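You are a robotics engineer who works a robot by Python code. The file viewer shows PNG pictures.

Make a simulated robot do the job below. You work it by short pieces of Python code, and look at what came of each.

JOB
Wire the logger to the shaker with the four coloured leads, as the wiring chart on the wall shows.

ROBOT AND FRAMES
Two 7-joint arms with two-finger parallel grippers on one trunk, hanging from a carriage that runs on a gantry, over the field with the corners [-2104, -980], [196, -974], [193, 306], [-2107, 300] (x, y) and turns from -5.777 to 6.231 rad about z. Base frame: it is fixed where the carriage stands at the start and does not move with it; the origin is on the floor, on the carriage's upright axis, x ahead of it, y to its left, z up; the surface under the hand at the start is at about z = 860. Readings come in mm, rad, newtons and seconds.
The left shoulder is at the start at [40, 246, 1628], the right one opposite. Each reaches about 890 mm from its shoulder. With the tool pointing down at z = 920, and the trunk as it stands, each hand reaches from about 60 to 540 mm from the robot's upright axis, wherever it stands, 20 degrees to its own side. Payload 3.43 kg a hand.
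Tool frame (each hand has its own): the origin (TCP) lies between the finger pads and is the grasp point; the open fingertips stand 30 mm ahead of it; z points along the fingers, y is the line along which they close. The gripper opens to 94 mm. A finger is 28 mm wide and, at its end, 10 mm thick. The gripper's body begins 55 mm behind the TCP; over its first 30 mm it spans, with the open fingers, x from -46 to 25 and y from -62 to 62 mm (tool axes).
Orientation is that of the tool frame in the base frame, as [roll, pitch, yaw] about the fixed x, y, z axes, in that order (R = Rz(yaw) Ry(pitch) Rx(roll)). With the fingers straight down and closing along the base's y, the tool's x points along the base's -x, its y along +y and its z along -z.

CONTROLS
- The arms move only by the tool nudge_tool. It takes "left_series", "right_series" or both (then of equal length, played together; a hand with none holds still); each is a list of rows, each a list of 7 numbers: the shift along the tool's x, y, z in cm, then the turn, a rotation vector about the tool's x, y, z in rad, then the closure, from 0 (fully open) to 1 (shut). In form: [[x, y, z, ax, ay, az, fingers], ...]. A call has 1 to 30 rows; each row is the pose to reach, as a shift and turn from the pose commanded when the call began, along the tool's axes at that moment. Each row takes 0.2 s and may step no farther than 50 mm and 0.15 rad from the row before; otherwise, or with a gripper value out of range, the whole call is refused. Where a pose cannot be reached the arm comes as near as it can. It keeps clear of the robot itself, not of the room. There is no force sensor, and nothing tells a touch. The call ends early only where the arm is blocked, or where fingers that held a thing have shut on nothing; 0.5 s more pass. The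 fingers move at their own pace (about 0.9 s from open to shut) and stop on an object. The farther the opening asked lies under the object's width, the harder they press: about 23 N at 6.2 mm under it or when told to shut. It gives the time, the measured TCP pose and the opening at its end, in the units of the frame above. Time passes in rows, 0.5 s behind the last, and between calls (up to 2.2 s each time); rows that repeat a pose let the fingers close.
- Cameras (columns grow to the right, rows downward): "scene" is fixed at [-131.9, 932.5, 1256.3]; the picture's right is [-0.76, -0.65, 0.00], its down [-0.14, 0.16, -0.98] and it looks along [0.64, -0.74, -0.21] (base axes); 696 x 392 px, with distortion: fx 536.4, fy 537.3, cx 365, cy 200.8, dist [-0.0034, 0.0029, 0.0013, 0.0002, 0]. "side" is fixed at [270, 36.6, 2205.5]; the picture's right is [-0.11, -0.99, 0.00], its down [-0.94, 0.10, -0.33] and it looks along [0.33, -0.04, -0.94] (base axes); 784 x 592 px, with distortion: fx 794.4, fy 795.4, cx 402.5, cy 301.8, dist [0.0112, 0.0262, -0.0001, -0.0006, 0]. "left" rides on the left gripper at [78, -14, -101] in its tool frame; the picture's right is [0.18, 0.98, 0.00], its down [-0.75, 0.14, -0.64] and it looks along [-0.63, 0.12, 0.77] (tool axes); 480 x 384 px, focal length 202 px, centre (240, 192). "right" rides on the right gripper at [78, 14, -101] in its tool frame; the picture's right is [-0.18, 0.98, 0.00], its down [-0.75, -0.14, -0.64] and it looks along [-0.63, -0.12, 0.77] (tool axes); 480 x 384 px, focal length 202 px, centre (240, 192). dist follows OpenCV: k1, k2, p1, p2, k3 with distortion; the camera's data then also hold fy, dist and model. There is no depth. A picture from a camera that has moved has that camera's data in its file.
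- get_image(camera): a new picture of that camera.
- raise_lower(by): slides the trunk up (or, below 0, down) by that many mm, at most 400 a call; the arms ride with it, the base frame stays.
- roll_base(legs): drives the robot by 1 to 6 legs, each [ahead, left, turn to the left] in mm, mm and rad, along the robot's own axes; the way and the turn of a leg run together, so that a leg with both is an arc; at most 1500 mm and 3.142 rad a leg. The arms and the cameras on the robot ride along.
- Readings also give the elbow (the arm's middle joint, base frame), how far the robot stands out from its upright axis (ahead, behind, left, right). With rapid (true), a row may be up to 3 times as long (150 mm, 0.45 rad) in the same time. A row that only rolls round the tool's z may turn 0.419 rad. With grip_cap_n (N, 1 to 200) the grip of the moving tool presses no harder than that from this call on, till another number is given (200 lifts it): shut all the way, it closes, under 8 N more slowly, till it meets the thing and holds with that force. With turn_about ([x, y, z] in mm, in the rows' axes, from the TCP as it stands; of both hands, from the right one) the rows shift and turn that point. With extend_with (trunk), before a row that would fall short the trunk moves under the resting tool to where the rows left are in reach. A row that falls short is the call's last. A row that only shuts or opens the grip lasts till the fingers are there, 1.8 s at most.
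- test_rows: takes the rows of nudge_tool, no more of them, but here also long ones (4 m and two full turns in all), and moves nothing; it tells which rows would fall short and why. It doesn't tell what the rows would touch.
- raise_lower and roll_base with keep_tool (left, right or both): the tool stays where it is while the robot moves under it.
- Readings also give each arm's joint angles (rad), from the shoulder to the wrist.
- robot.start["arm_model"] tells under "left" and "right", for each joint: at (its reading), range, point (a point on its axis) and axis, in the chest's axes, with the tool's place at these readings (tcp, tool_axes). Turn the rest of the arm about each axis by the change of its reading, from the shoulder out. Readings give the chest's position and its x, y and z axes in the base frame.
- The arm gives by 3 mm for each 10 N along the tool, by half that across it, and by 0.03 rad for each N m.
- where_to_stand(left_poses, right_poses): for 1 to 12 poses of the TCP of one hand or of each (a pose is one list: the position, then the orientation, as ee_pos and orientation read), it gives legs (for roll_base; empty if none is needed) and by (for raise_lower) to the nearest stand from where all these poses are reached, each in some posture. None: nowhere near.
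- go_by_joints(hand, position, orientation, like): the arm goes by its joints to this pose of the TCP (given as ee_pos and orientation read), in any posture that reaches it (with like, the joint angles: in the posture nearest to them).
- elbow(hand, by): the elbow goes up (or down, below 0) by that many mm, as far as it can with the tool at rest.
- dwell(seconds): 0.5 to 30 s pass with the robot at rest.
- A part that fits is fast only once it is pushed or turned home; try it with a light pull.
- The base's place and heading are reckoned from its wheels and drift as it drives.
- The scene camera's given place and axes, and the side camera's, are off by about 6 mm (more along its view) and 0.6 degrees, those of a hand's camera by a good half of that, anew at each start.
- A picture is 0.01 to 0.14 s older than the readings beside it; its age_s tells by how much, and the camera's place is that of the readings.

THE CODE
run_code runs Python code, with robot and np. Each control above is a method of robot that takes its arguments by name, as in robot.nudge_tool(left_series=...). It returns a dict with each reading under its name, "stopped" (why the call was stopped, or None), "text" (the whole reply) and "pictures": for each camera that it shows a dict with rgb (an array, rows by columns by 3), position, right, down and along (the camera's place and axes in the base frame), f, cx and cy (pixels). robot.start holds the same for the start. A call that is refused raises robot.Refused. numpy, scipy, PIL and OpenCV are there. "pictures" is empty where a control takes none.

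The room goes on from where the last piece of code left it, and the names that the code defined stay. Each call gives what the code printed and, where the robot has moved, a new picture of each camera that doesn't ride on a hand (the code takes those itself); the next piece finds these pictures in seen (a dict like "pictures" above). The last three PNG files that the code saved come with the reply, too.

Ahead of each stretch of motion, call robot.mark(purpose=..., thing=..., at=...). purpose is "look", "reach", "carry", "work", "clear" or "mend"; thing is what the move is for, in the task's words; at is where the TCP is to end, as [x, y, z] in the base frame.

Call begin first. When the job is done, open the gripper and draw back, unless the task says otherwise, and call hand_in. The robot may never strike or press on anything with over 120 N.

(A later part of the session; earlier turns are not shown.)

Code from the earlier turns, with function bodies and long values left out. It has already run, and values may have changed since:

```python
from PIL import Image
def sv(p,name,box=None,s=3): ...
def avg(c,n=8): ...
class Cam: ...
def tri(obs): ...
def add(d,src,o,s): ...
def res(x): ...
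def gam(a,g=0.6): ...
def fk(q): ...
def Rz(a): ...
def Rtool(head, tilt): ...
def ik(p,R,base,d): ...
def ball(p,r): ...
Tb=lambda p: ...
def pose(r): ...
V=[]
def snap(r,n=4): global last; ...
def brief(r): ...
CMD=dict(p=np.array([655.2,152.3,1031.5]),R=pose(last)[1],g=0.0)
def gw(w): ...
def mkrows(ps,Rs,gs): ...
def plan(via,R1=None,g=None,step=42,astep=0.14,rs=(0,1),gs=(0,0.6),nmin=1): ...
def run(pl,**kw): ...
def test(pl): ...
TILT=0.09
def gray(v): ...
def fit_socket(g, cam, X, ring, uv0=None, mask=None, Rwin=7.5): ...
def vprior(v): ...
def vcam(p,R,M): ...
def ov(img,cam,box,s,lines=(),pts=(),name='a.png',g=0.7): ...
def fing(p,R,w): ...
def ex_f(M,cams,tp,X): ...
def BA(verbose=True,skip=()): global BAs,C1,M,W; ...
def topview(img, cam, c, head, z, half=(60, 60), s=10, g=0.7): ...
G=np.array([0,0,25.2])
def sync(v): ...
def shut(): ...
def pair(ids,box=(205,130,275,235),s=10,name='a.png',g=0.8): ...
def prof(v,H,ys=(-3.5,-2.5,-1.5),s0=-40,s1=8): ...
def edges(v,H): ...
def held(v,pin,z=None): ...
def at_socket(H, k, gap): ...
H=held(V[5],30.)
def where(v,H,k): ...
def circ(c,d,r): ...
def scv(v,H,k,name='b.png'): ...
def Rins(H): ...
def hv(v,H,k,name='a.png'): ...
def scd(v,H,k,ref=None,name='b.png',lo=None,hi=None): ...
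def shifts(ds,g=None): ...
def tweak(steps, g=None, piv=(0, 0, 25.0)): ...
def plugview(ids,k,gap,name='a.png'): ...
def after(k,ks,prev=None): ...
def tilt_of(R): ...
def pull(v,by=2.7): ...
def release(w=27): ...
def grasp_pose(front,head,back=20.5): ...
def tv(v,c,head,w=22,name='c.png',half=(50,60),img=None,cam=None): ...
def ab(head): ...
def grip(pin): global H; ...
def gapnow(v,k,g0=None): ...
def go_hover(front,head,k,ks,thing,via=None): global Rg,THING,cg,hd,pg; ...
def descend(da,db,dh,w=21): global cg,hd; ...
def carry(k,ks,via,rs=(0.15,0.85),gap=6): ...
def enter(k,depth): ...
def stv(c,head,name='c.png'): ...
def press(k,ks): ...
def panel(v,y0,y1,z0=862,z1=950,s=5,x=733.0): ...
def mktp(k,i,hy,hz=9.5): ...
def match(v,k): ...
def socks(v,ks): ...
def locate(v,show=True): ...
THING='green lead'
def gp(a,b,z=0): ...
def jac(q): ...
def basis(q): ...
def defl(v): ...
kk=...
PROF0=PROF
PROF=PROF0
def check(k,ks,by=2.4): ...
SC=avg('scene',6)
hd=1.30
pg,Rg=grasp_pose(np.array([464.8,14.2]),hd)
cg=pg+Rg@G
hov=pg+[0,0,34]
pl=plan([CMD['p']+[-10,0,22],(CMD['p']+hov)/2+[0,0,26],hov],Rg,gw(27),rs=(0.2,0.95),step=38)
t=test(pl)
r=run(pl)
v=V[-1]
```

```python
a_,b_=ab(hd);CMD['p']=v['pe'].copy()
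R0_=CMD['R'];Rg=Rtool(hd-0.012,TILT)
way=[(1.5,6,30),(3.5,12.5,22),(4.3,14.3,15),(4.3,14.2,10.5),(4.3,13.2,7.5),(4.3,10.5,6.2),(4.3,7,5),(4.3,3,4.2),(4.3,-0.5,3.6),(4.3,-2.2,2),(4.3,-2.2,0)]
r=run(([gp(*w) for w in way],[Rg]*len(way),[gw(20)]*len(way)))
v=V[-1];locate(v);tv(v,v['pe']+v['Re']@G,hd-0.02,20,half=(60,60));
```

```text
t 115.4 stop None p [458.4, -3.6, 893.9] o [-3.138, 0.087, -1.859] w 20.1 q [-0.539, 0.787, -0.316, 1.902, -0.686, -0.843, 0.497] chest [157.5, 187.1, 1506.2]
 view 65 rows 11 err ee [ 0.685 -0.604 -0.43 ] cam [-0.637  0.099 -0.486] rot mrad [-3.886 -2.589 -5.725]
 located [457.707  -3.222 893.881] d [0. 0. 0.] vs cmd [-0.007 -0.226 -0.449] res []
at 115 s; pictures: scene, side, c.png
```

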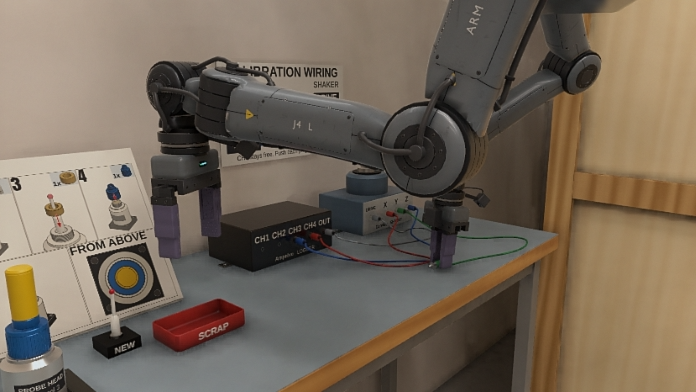

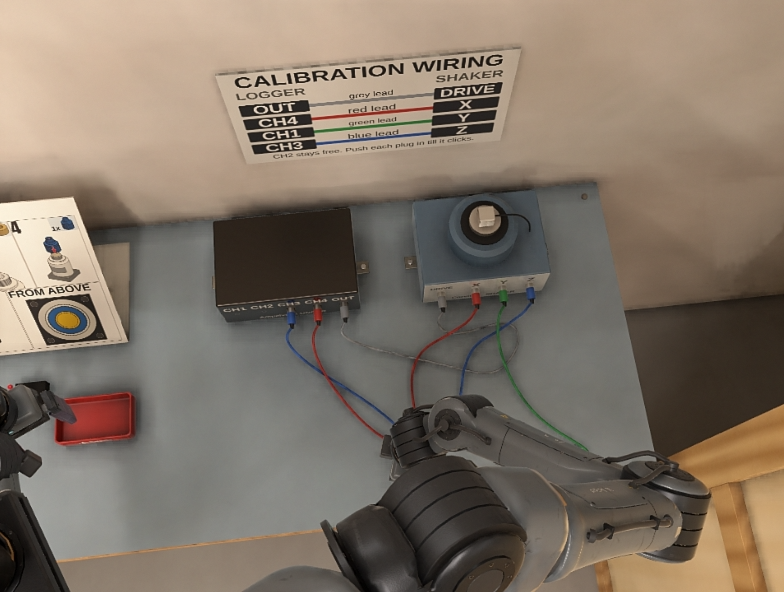

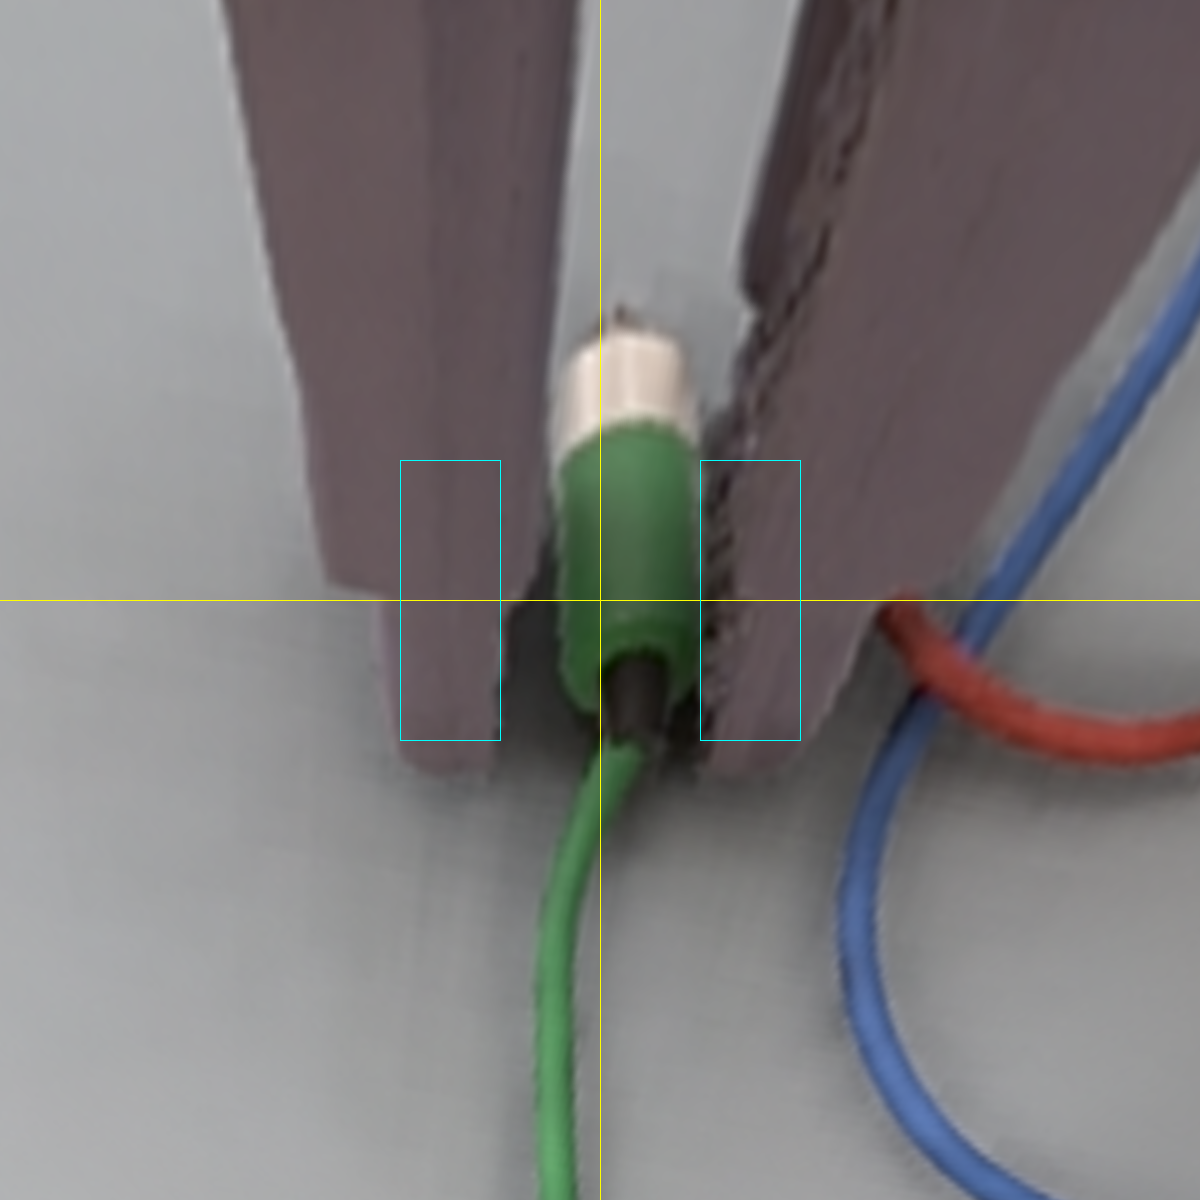

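```python
r=grip(9.5)
assert 12.2<r['right_gripper_width']<14.5
v=carry('CH1',['tCH3','tOUT'],lambda pp:[[550,150,958],pp+[-32,-12,8]],rs=(0.25,0.9))
sv(v['img'],'c.png',None,3);print('sag',basis(V[-1]['q'])@kk,last['right_elbow'])
```

```text
t 116.1 stop None p [458.5, -3.5, 893.9] o [-3.138, 0.087, -1.859] w 13.4 q [-0.538, 0.787, -0.316, 1.902, -0.686, -0.843, 0.497] chest [157.5, 187.1, 1506.2]
 view 66 rows 1 err ee [ 0.785 -0.504 -0.43 ] cam [-0.537  0.199 -0.386] rot mrad [-3.886 -2.589 -5.725]
held: G z 24.96874392674709 edges (np.float64(-8.25), np.float64(-0.25)) F [-20.173   0.     26.732] d [-0.996  0.     0.087] edges now (np.float64(-8.5), np.float64(-0.5))
every row is in reach
t 119.5 stop None p [696.8, 257.8, 930.0] o [-3.14, 0.089, 3.14] w 13.4 q [0.424, 0.185, -0.412, 1.093, -0.909, -1.239, 1.672] chest [158.6, 186.3, 1508.1]
 view 67 rows 14 err ee [ 2.263 -1.801 -0.484] cam [2.615 0.6   0.307] rot mrad [-1.588 -1.82  -1.733]
(np.float64(-8.5), np.float64(-0.5))
  tCH3 [-0.207 -0.814] ncc 0.976
  tOUT [ 0.093 -0.845] ncc 0.981
 located [697.22  259.194 930.972] d [0.273 0.191 0.603] vs cmd [ 2.683 -0.407  0.488] res [ 0.3  0.  -0.2  0.2]
 collar-socket [-12.789  -0.488   0.513] tip-socket [-3.289 -0.496  0.524] dir [ 1.    -0.001  0.001]
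sag [ 10.621  -1.363   4.131   0.57  -14.468 -17.008] [471.6, 9.5, 1214.8]
at 119 s; pictures: scene, side, a.png, b.png, c.png
```

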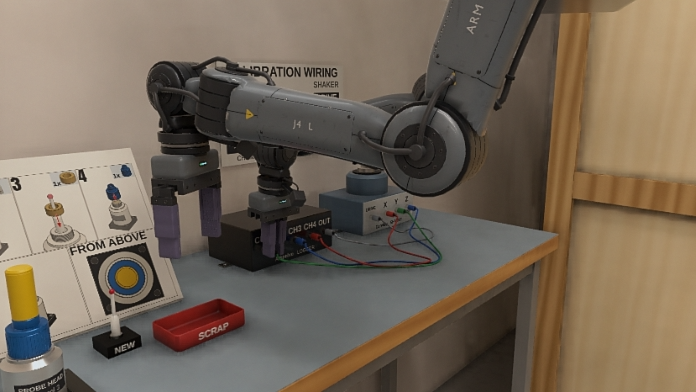

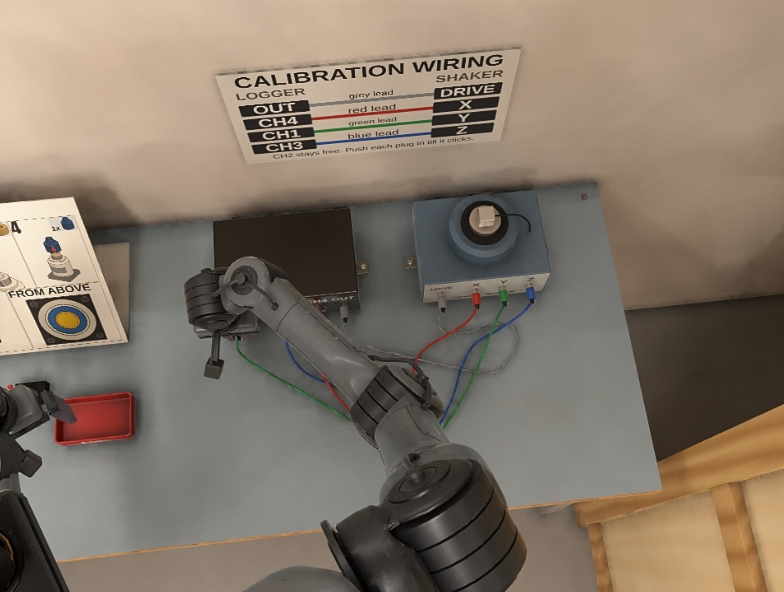

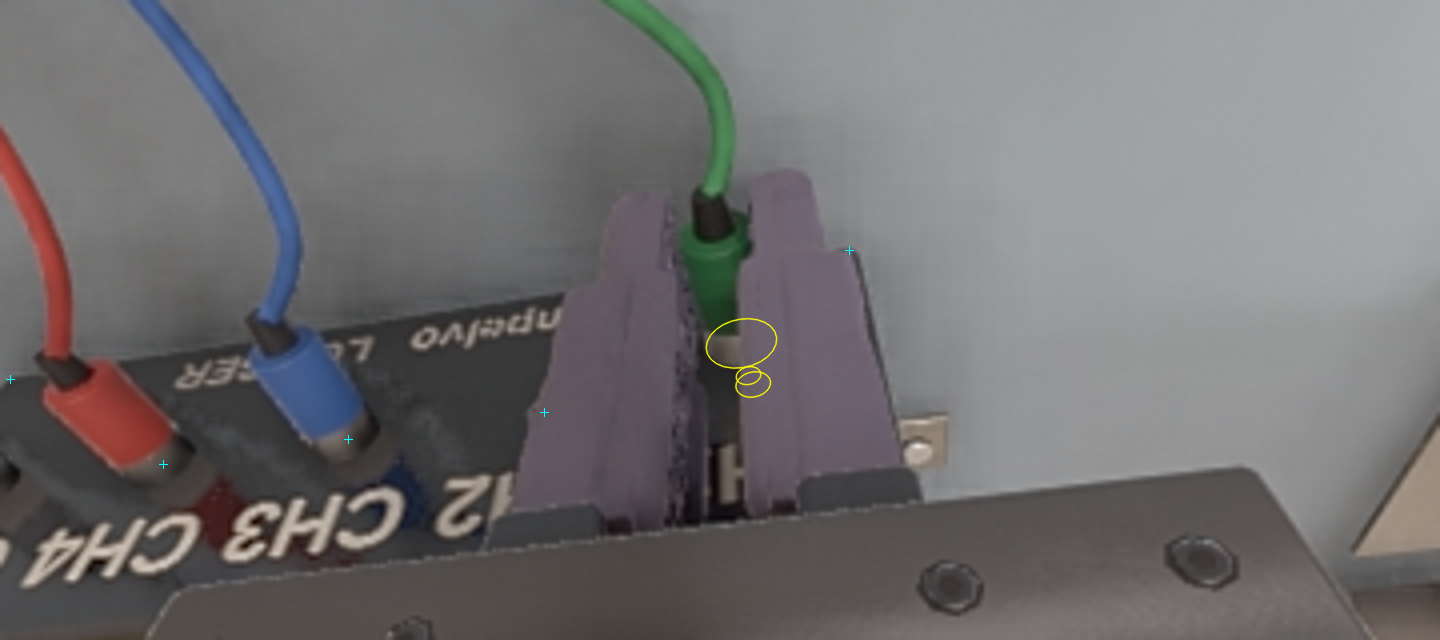

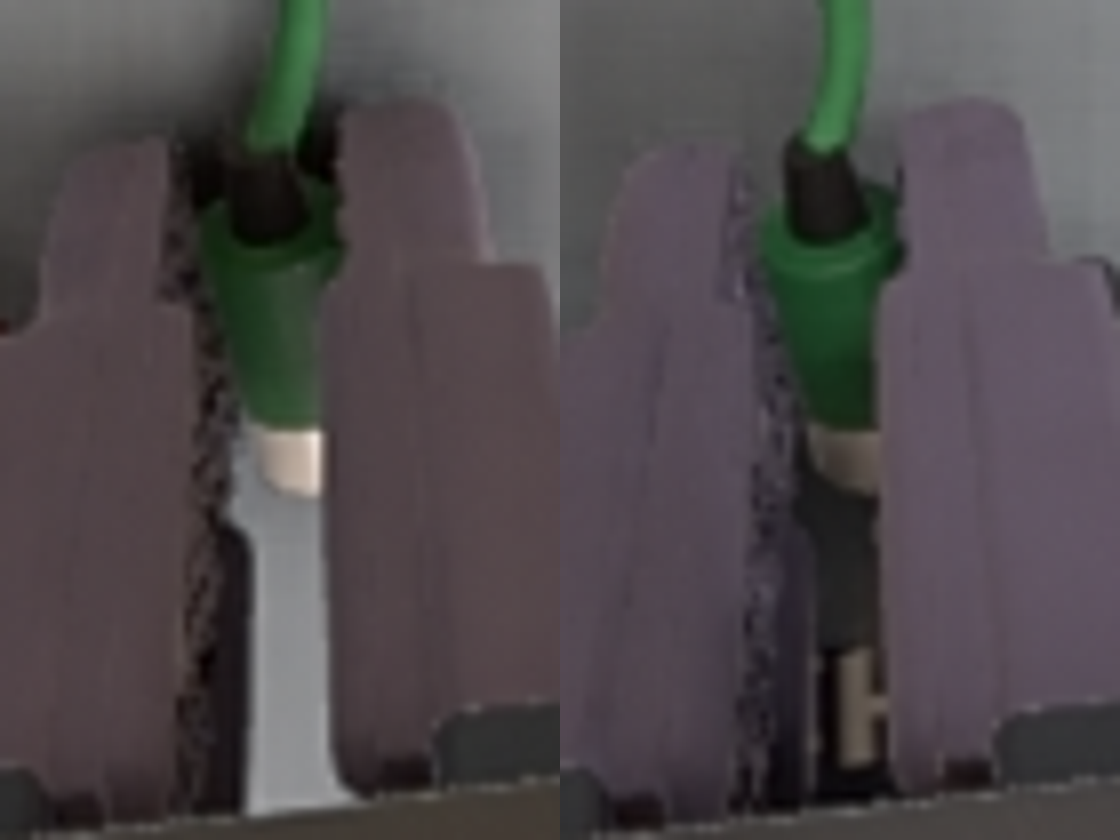

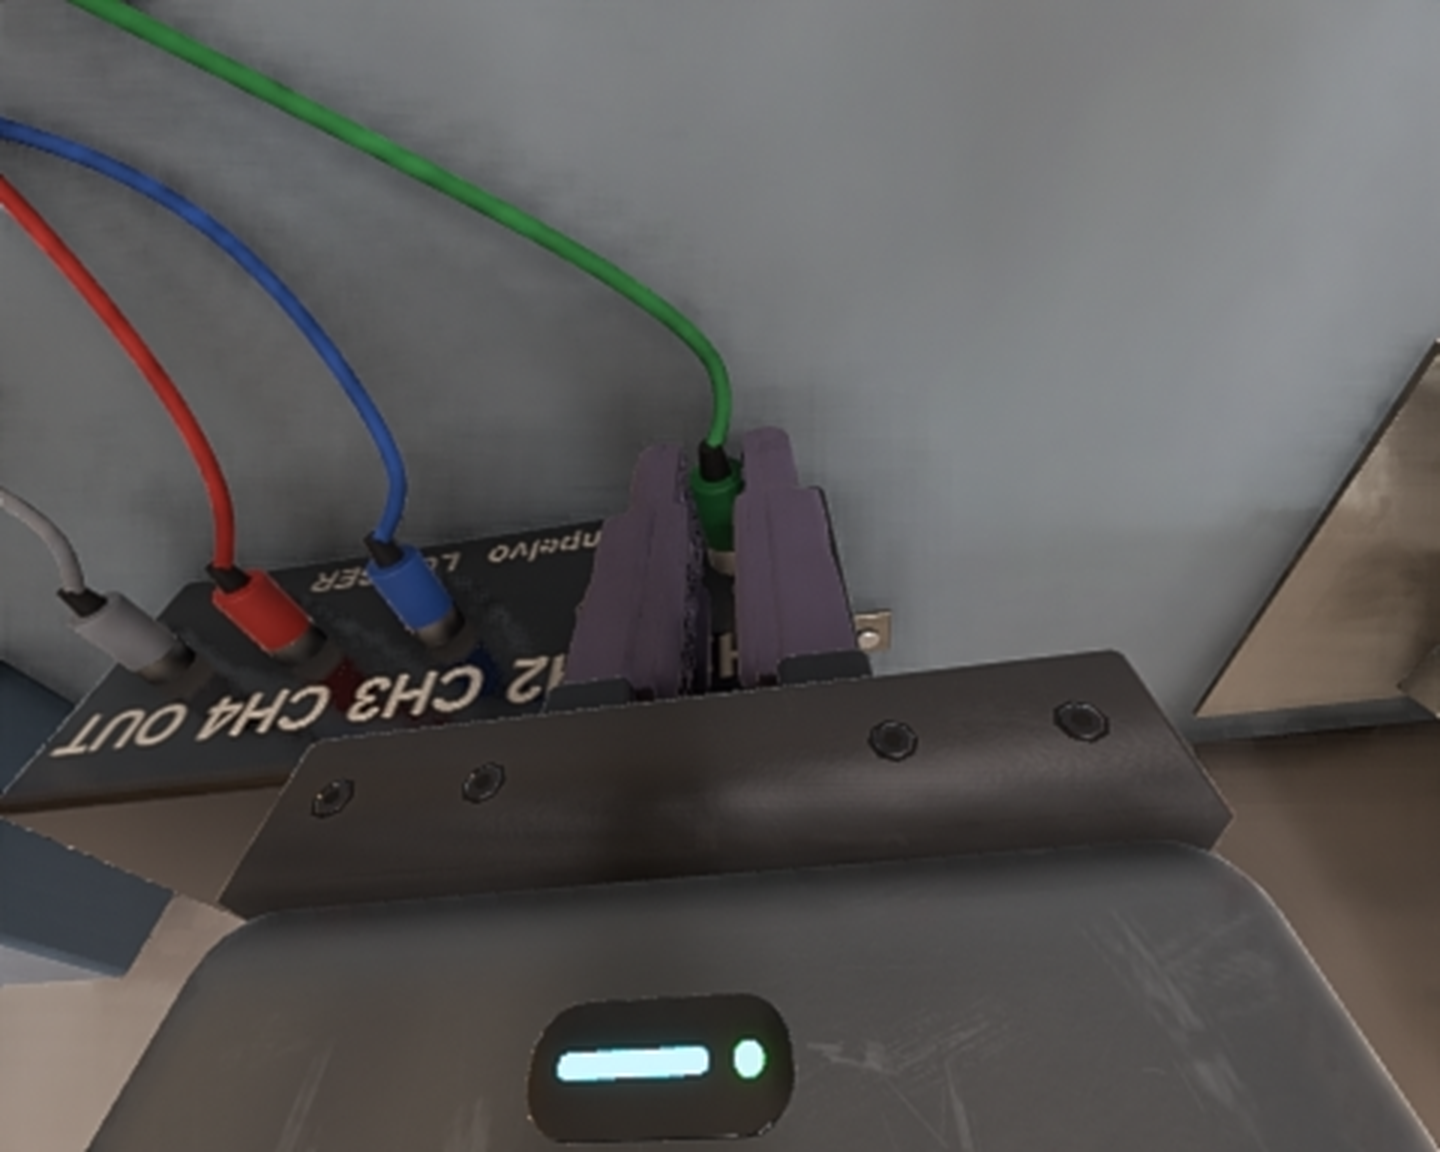

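```python
e=enter('CH1',0)
r=tweak([(e[0]+x,e[1]-0.8*max(0,x)/20.5,e[2]+z*0.92,t*0.6) for x,z,t in PROF])
v=after('CH1',['tCH3','tOUT'])
```

```text
collar-socket [-12.789  -0.488   0.513] tip-socket [-3.289 -0.496  0.524] dir [ 1.    -0.001  0.001]
t 121.5 stop None p [709.9, 260.3, 931.3] o [-3.137, 0.083, -3.137] w 13.4 q [0.468, 0.182, -0.412, 1.031, -0.895, -1.222, 1.637] chest [156.7, 186.4, 1508.3]
 view 68 rows 9 err ee [-10.646   1.41   -3.777] cam [-11.176   0.943  -4.166] rot mrad [-4.625 22.768  4.16 ]
  tCH3 [ 0.355 -0.311] ncc 0.975
  tOUT [ 0.681 -0.341] ncc 0.979
 located [709.523 260.022 931.509] d [-0.139 -0.08   0.383] vs cmd [-11.023   1.132  -3.569] res [ 0.2  0.  -0.3  0.1]
 collar-socket [-0.607  0.414  0.941] tip-socket [8.892 0.464 0.905] dir [ 1.     0.005 -0.004]
edges (np.float64(-8.75), np.float64(-1.25)) gap -0.24
at 122 s; pictures: scene, side, a.png
```

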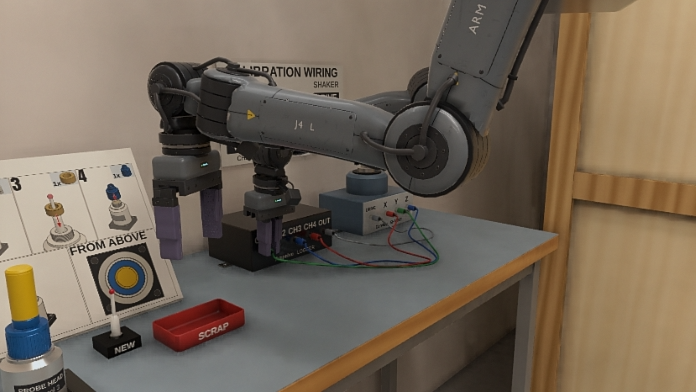

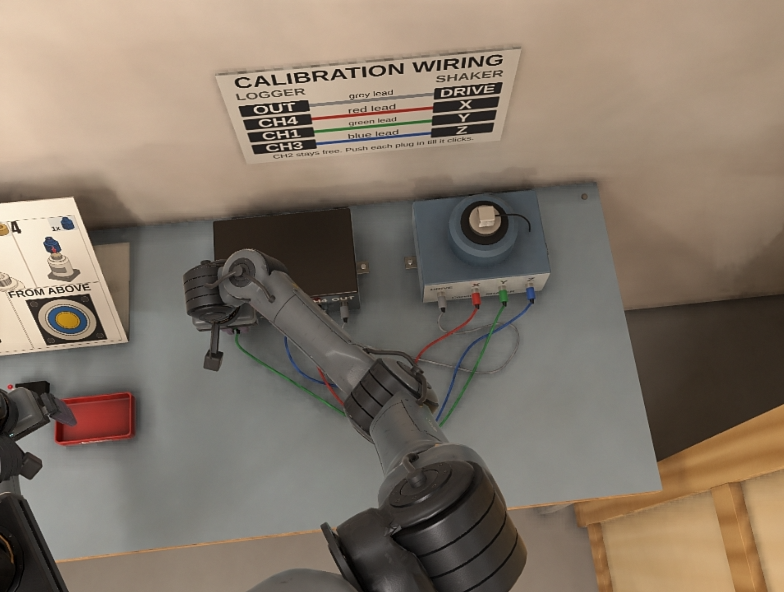

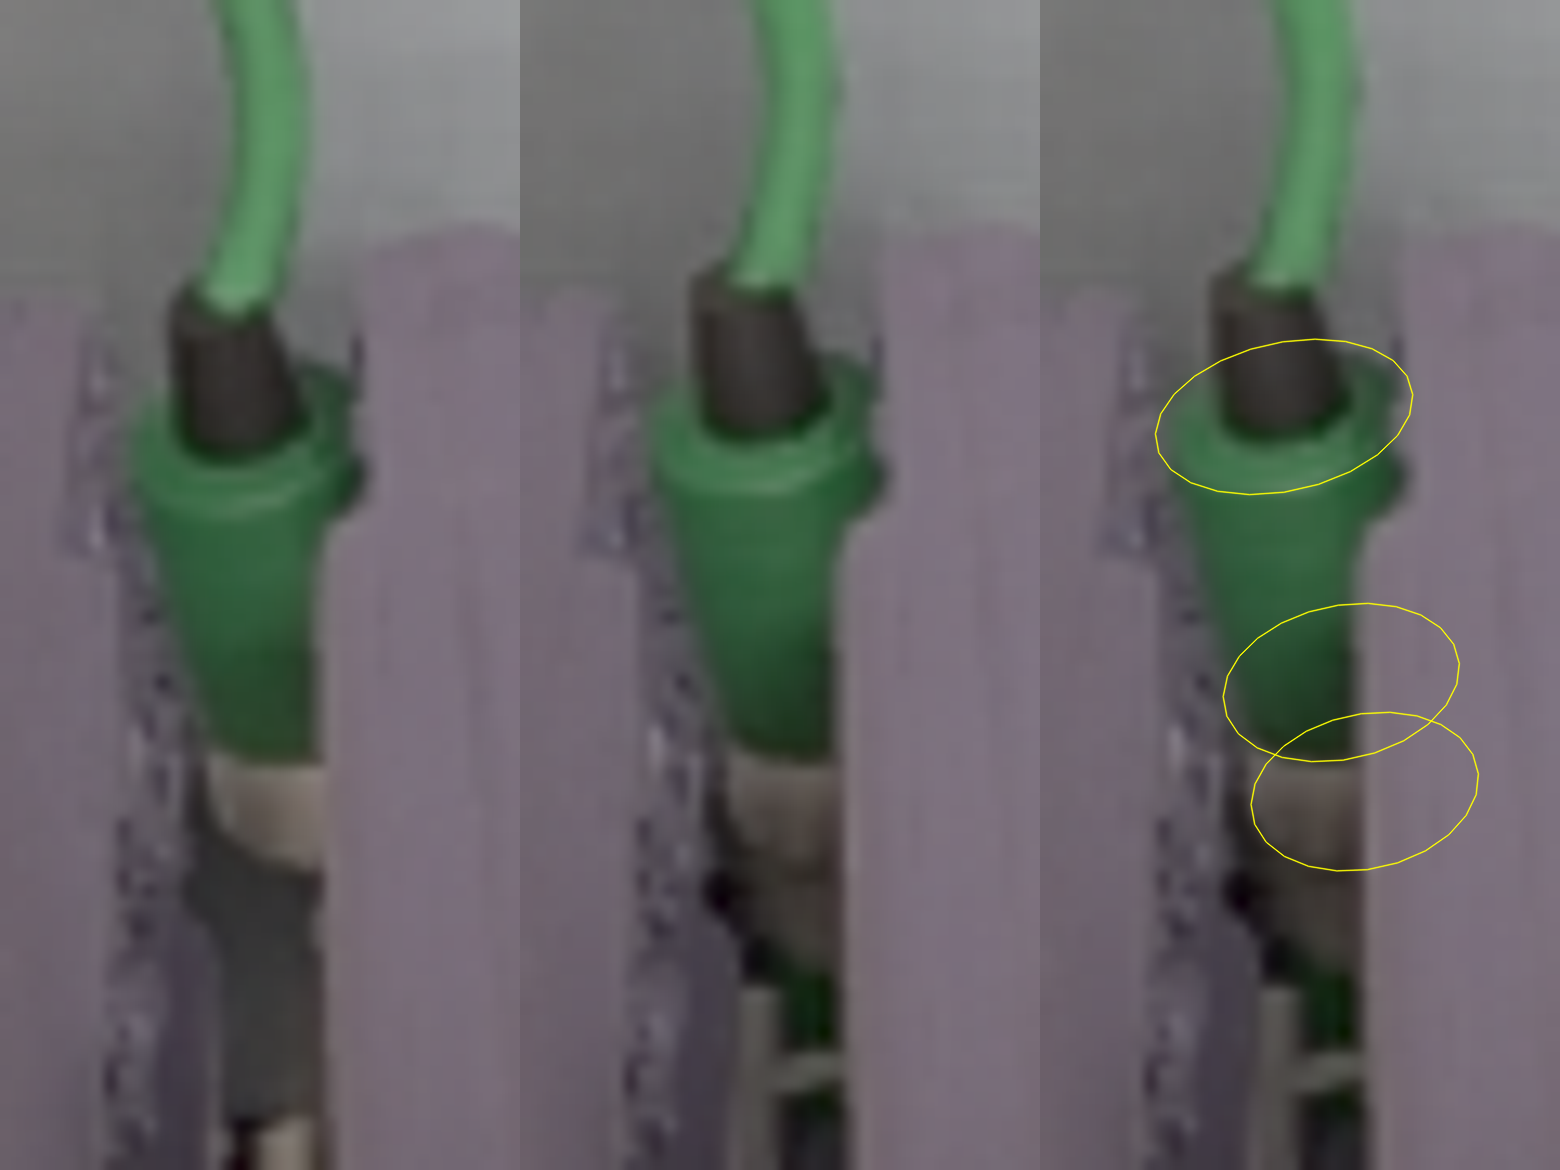

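```python
v=check('CH1',['tCH3','tOUT'])
```

```text
t 122.4 stop None p [709.7, 260.4, 931.3] o [-3.139, 0.086, 3.137] w 13.3 q [0.452, 0.18, -0.408, 1.047, -0.892, -1.225, 1.644] chest [159.1, 186.2, 1508.3]
 view 69 rows 3 err ee [2.427 0.493 0.859] cam [ 2.053  0.233 -0.798] rot mrad [-2.604 -8.558 -4.804]
  tCH3 [ 0.667 -0.975] ncc 0.975
  tOUT [ 1.045 -0.962] ncc 0.978
 located [709.549 260.084 931.291] d [ 0.034 -0.251  0.827] vs cmd [2.276 0.177 0.85 ] res [ 0.1  0.2 -0.2  0.1]
 collar-socket [-0.52   0.339  0.778] tip-socket [8.98  0.303 0.766] dir [ 1.    -0.004 -0.001]
edges (np.float64(-8.75), np.float64(-1.25)) gap -0.13
moved by pull 0.08736708304070362
at 122 s; pictures: scene, side, a.png
```

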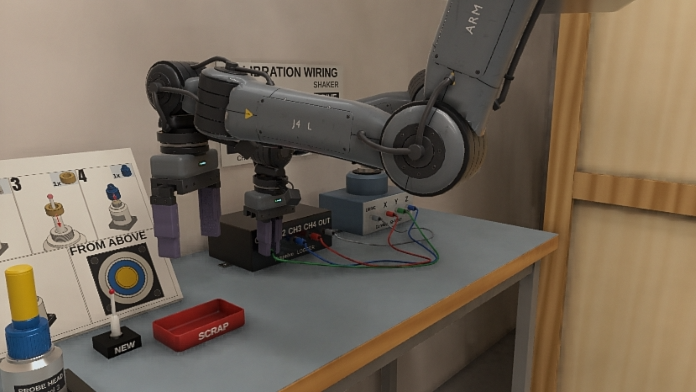

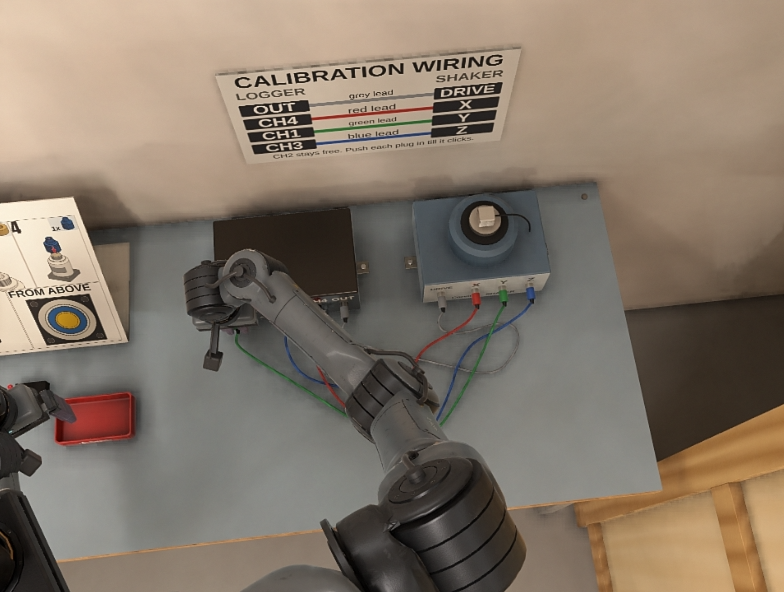

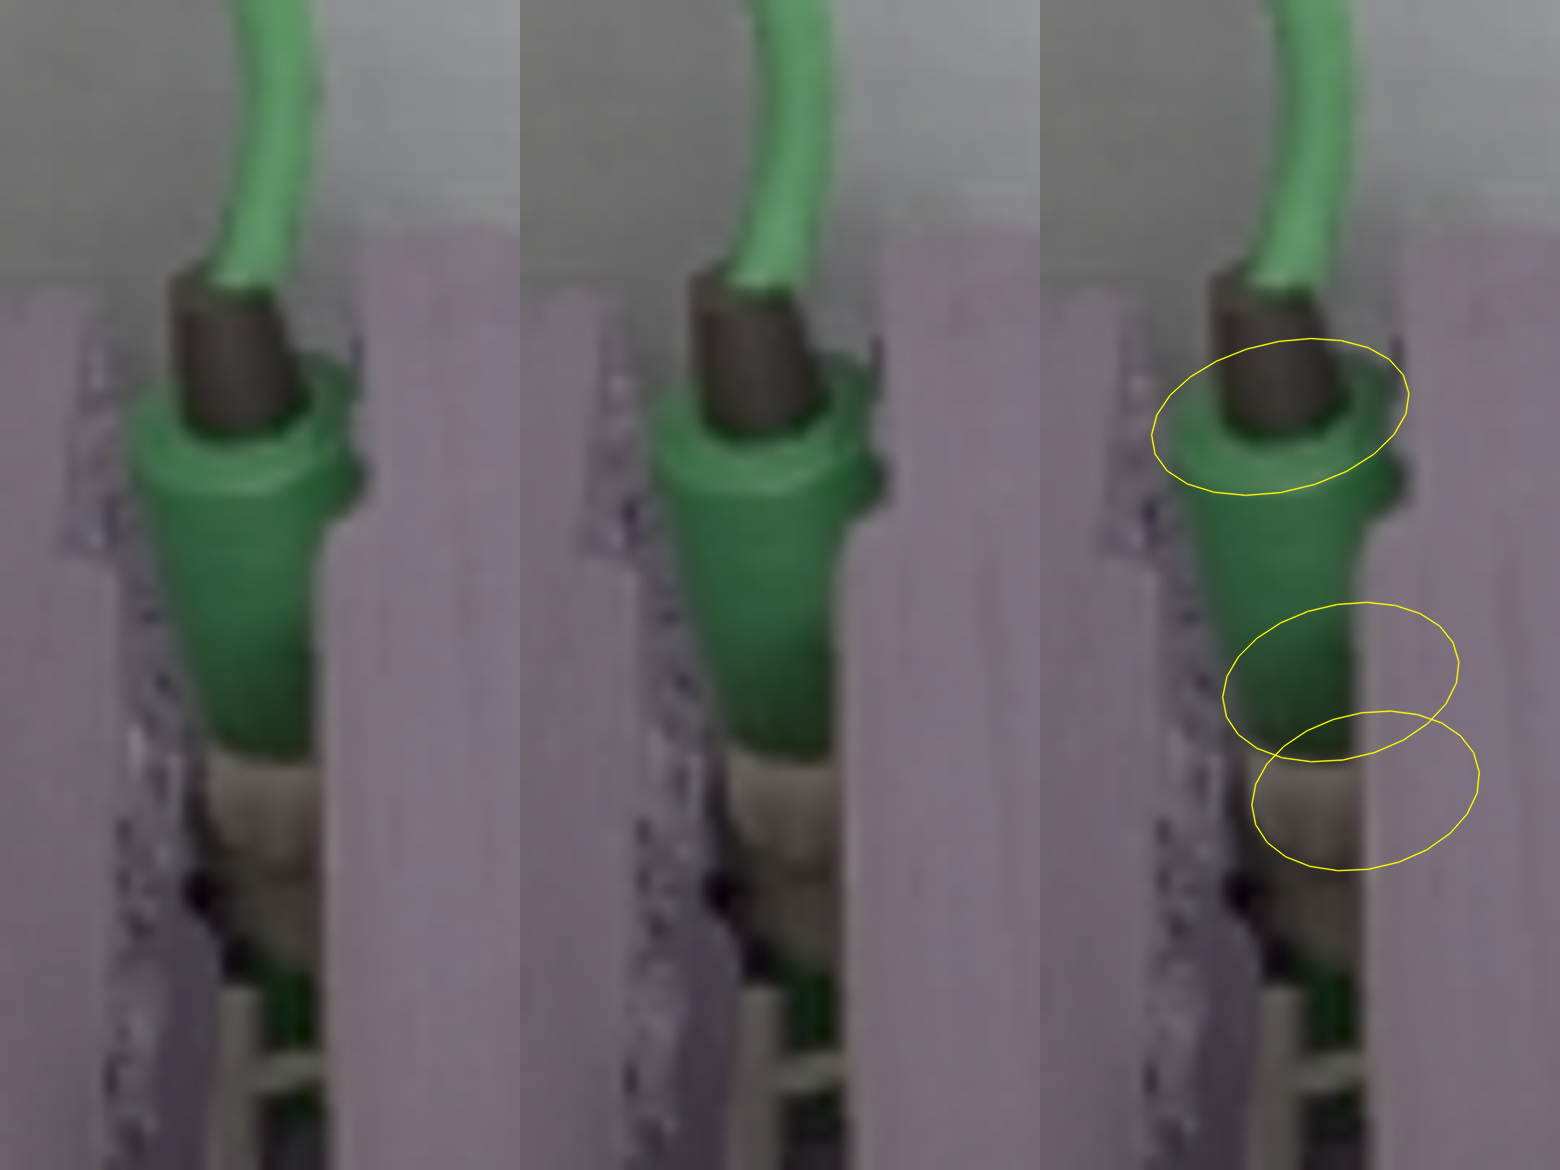

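```python
r=release(); v=after('CH1',['tCH3','tOUT'])
CMD['p']=v['pe'].copy()
pl=plan([CMD['p']+[-10,0,25],[610,220,1030]],None,0.0,gs=(0.4,0.9))
print(np.round(pl[0]),np.round(pl[2],2)); print(test(pl))
```

```text
t 123.4 stop None p [705.4, 259.6, 929.0] o [-3.14, 0.076, 3.136] w 27.2 q [0.454, 0.175, -0.4, 1.04, -0.901, -1.229, 1.644] chest [157.4, 186.5, 1508.2]
 view 70 rows 1 err ee [-1.873 -0.307 -1.441] cam [ 0.297 -0.448  0.125] rot mrad [-1.584  1.44  -5.715]
  tCH3 [-0.908 -0.872] ncc 0.976
  tOUT [-0.601 -0.958] ncc 0.978
 located [707.015 260.187 930.308] d [0.523 0.577 0.531] vs cmd [-0.258  0.28  -0.133] res [ 0.6 -0.1 -0.3  0.4]
 collar-socket [-3.303  0.457 -0.425] tip-socket [ 6.196  0.418 -0.532] dir [ 1.    -0.004 -0.011]
edges (np.float64(-5.0), np.float64(-1.5)) gap 0.45
[[ 702.  260.  946.]
 [ 684.  257.  973.]
 [ 662.  247.  995.]
 [ 637.  235. 1013.]
 [ 619.  225. 1024.]
 [ 610.  220. 1030.]] [0.71 0.66 0.35 0.1  0.   0.  ]
every row is in reach
{'stopped': None, 'text': 'every row is in reach', 'every row is in reach': '', 'pictures': {}}
at 123 s; pictures: scene, side, a.png
```

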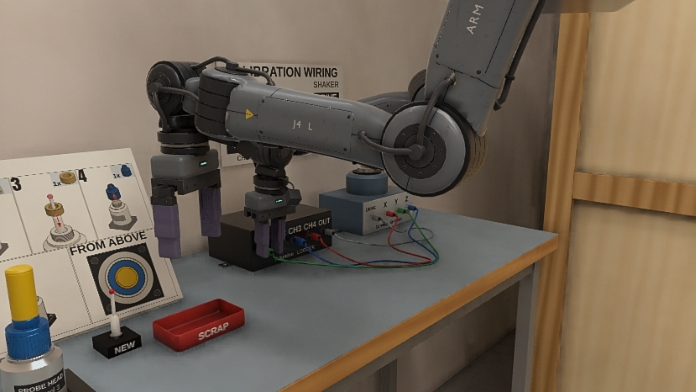

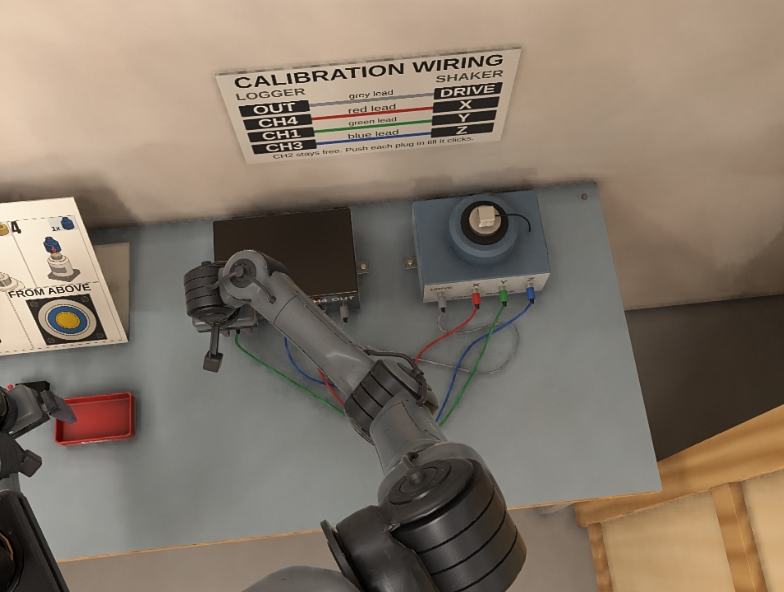

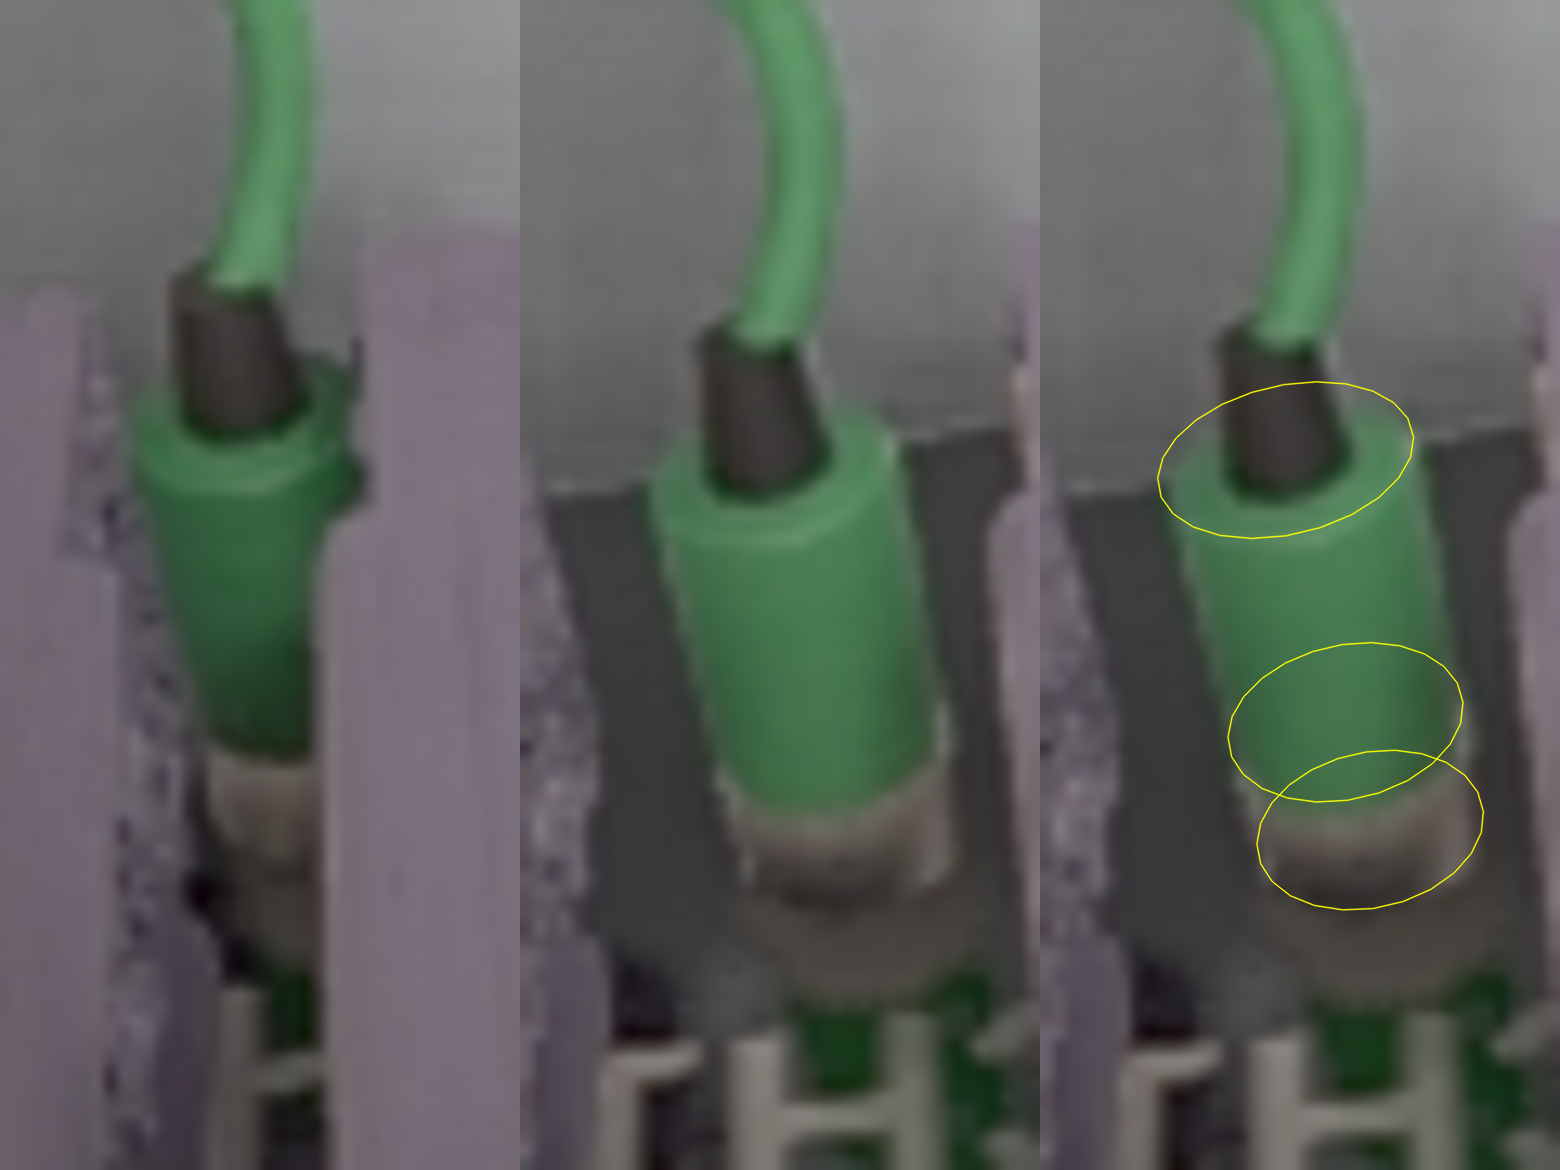

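```python
robot.mark(purpose='clear',thing='green lead',at=[610,220,1030])
r=run(pl)
from PIL import Image
im=robot.get_image(camera='right')['pictures']['right']['rgb']
Image.fromarray(im).rotate(180).resize((1440,1152),Image.LANCZOS).save('a.png')
ims=np.mean([robot.get_image(camera='scene')['pictures']['scene']['rgb'].astype(float) for _ in range(5)],0)
Image.fromarray((255*(ims/255)**0.7).astype(np.uint8)).crop((195,160,455,290)).resize((1560,780),Image.LANCZOS).save('b.png')
ims=np.mean([robot.get_image(camera='side')['pictures']['side']['rgb'].astype(float) for _ in range(5)],0)
Image.fromarray((255*(ims/255)**0.8).astype(np.uint8)).crop((190,180,580,460)).resize((1560,1120),Image.LANCZOS).save('c.png')
```

```text
t 125.9 stop None p [609.8, 219.3, 1028.9] o [-3.14, 0.077, 3.14] w 93.9 q [-0.031, -0.026, -0.119, 1.824, -0.424, -1.749, 0.988] chest [157.4, 186.6, 1508.3]
 view 71 rows 6 err ee [-0.2 -0.7 -1.1] cam [ 0.421  0.602 -0.748] rot mrad [-1.588  0.437 -1.716]
at 126 s; pictures: scene, side, a.png, b.png, c.png
```

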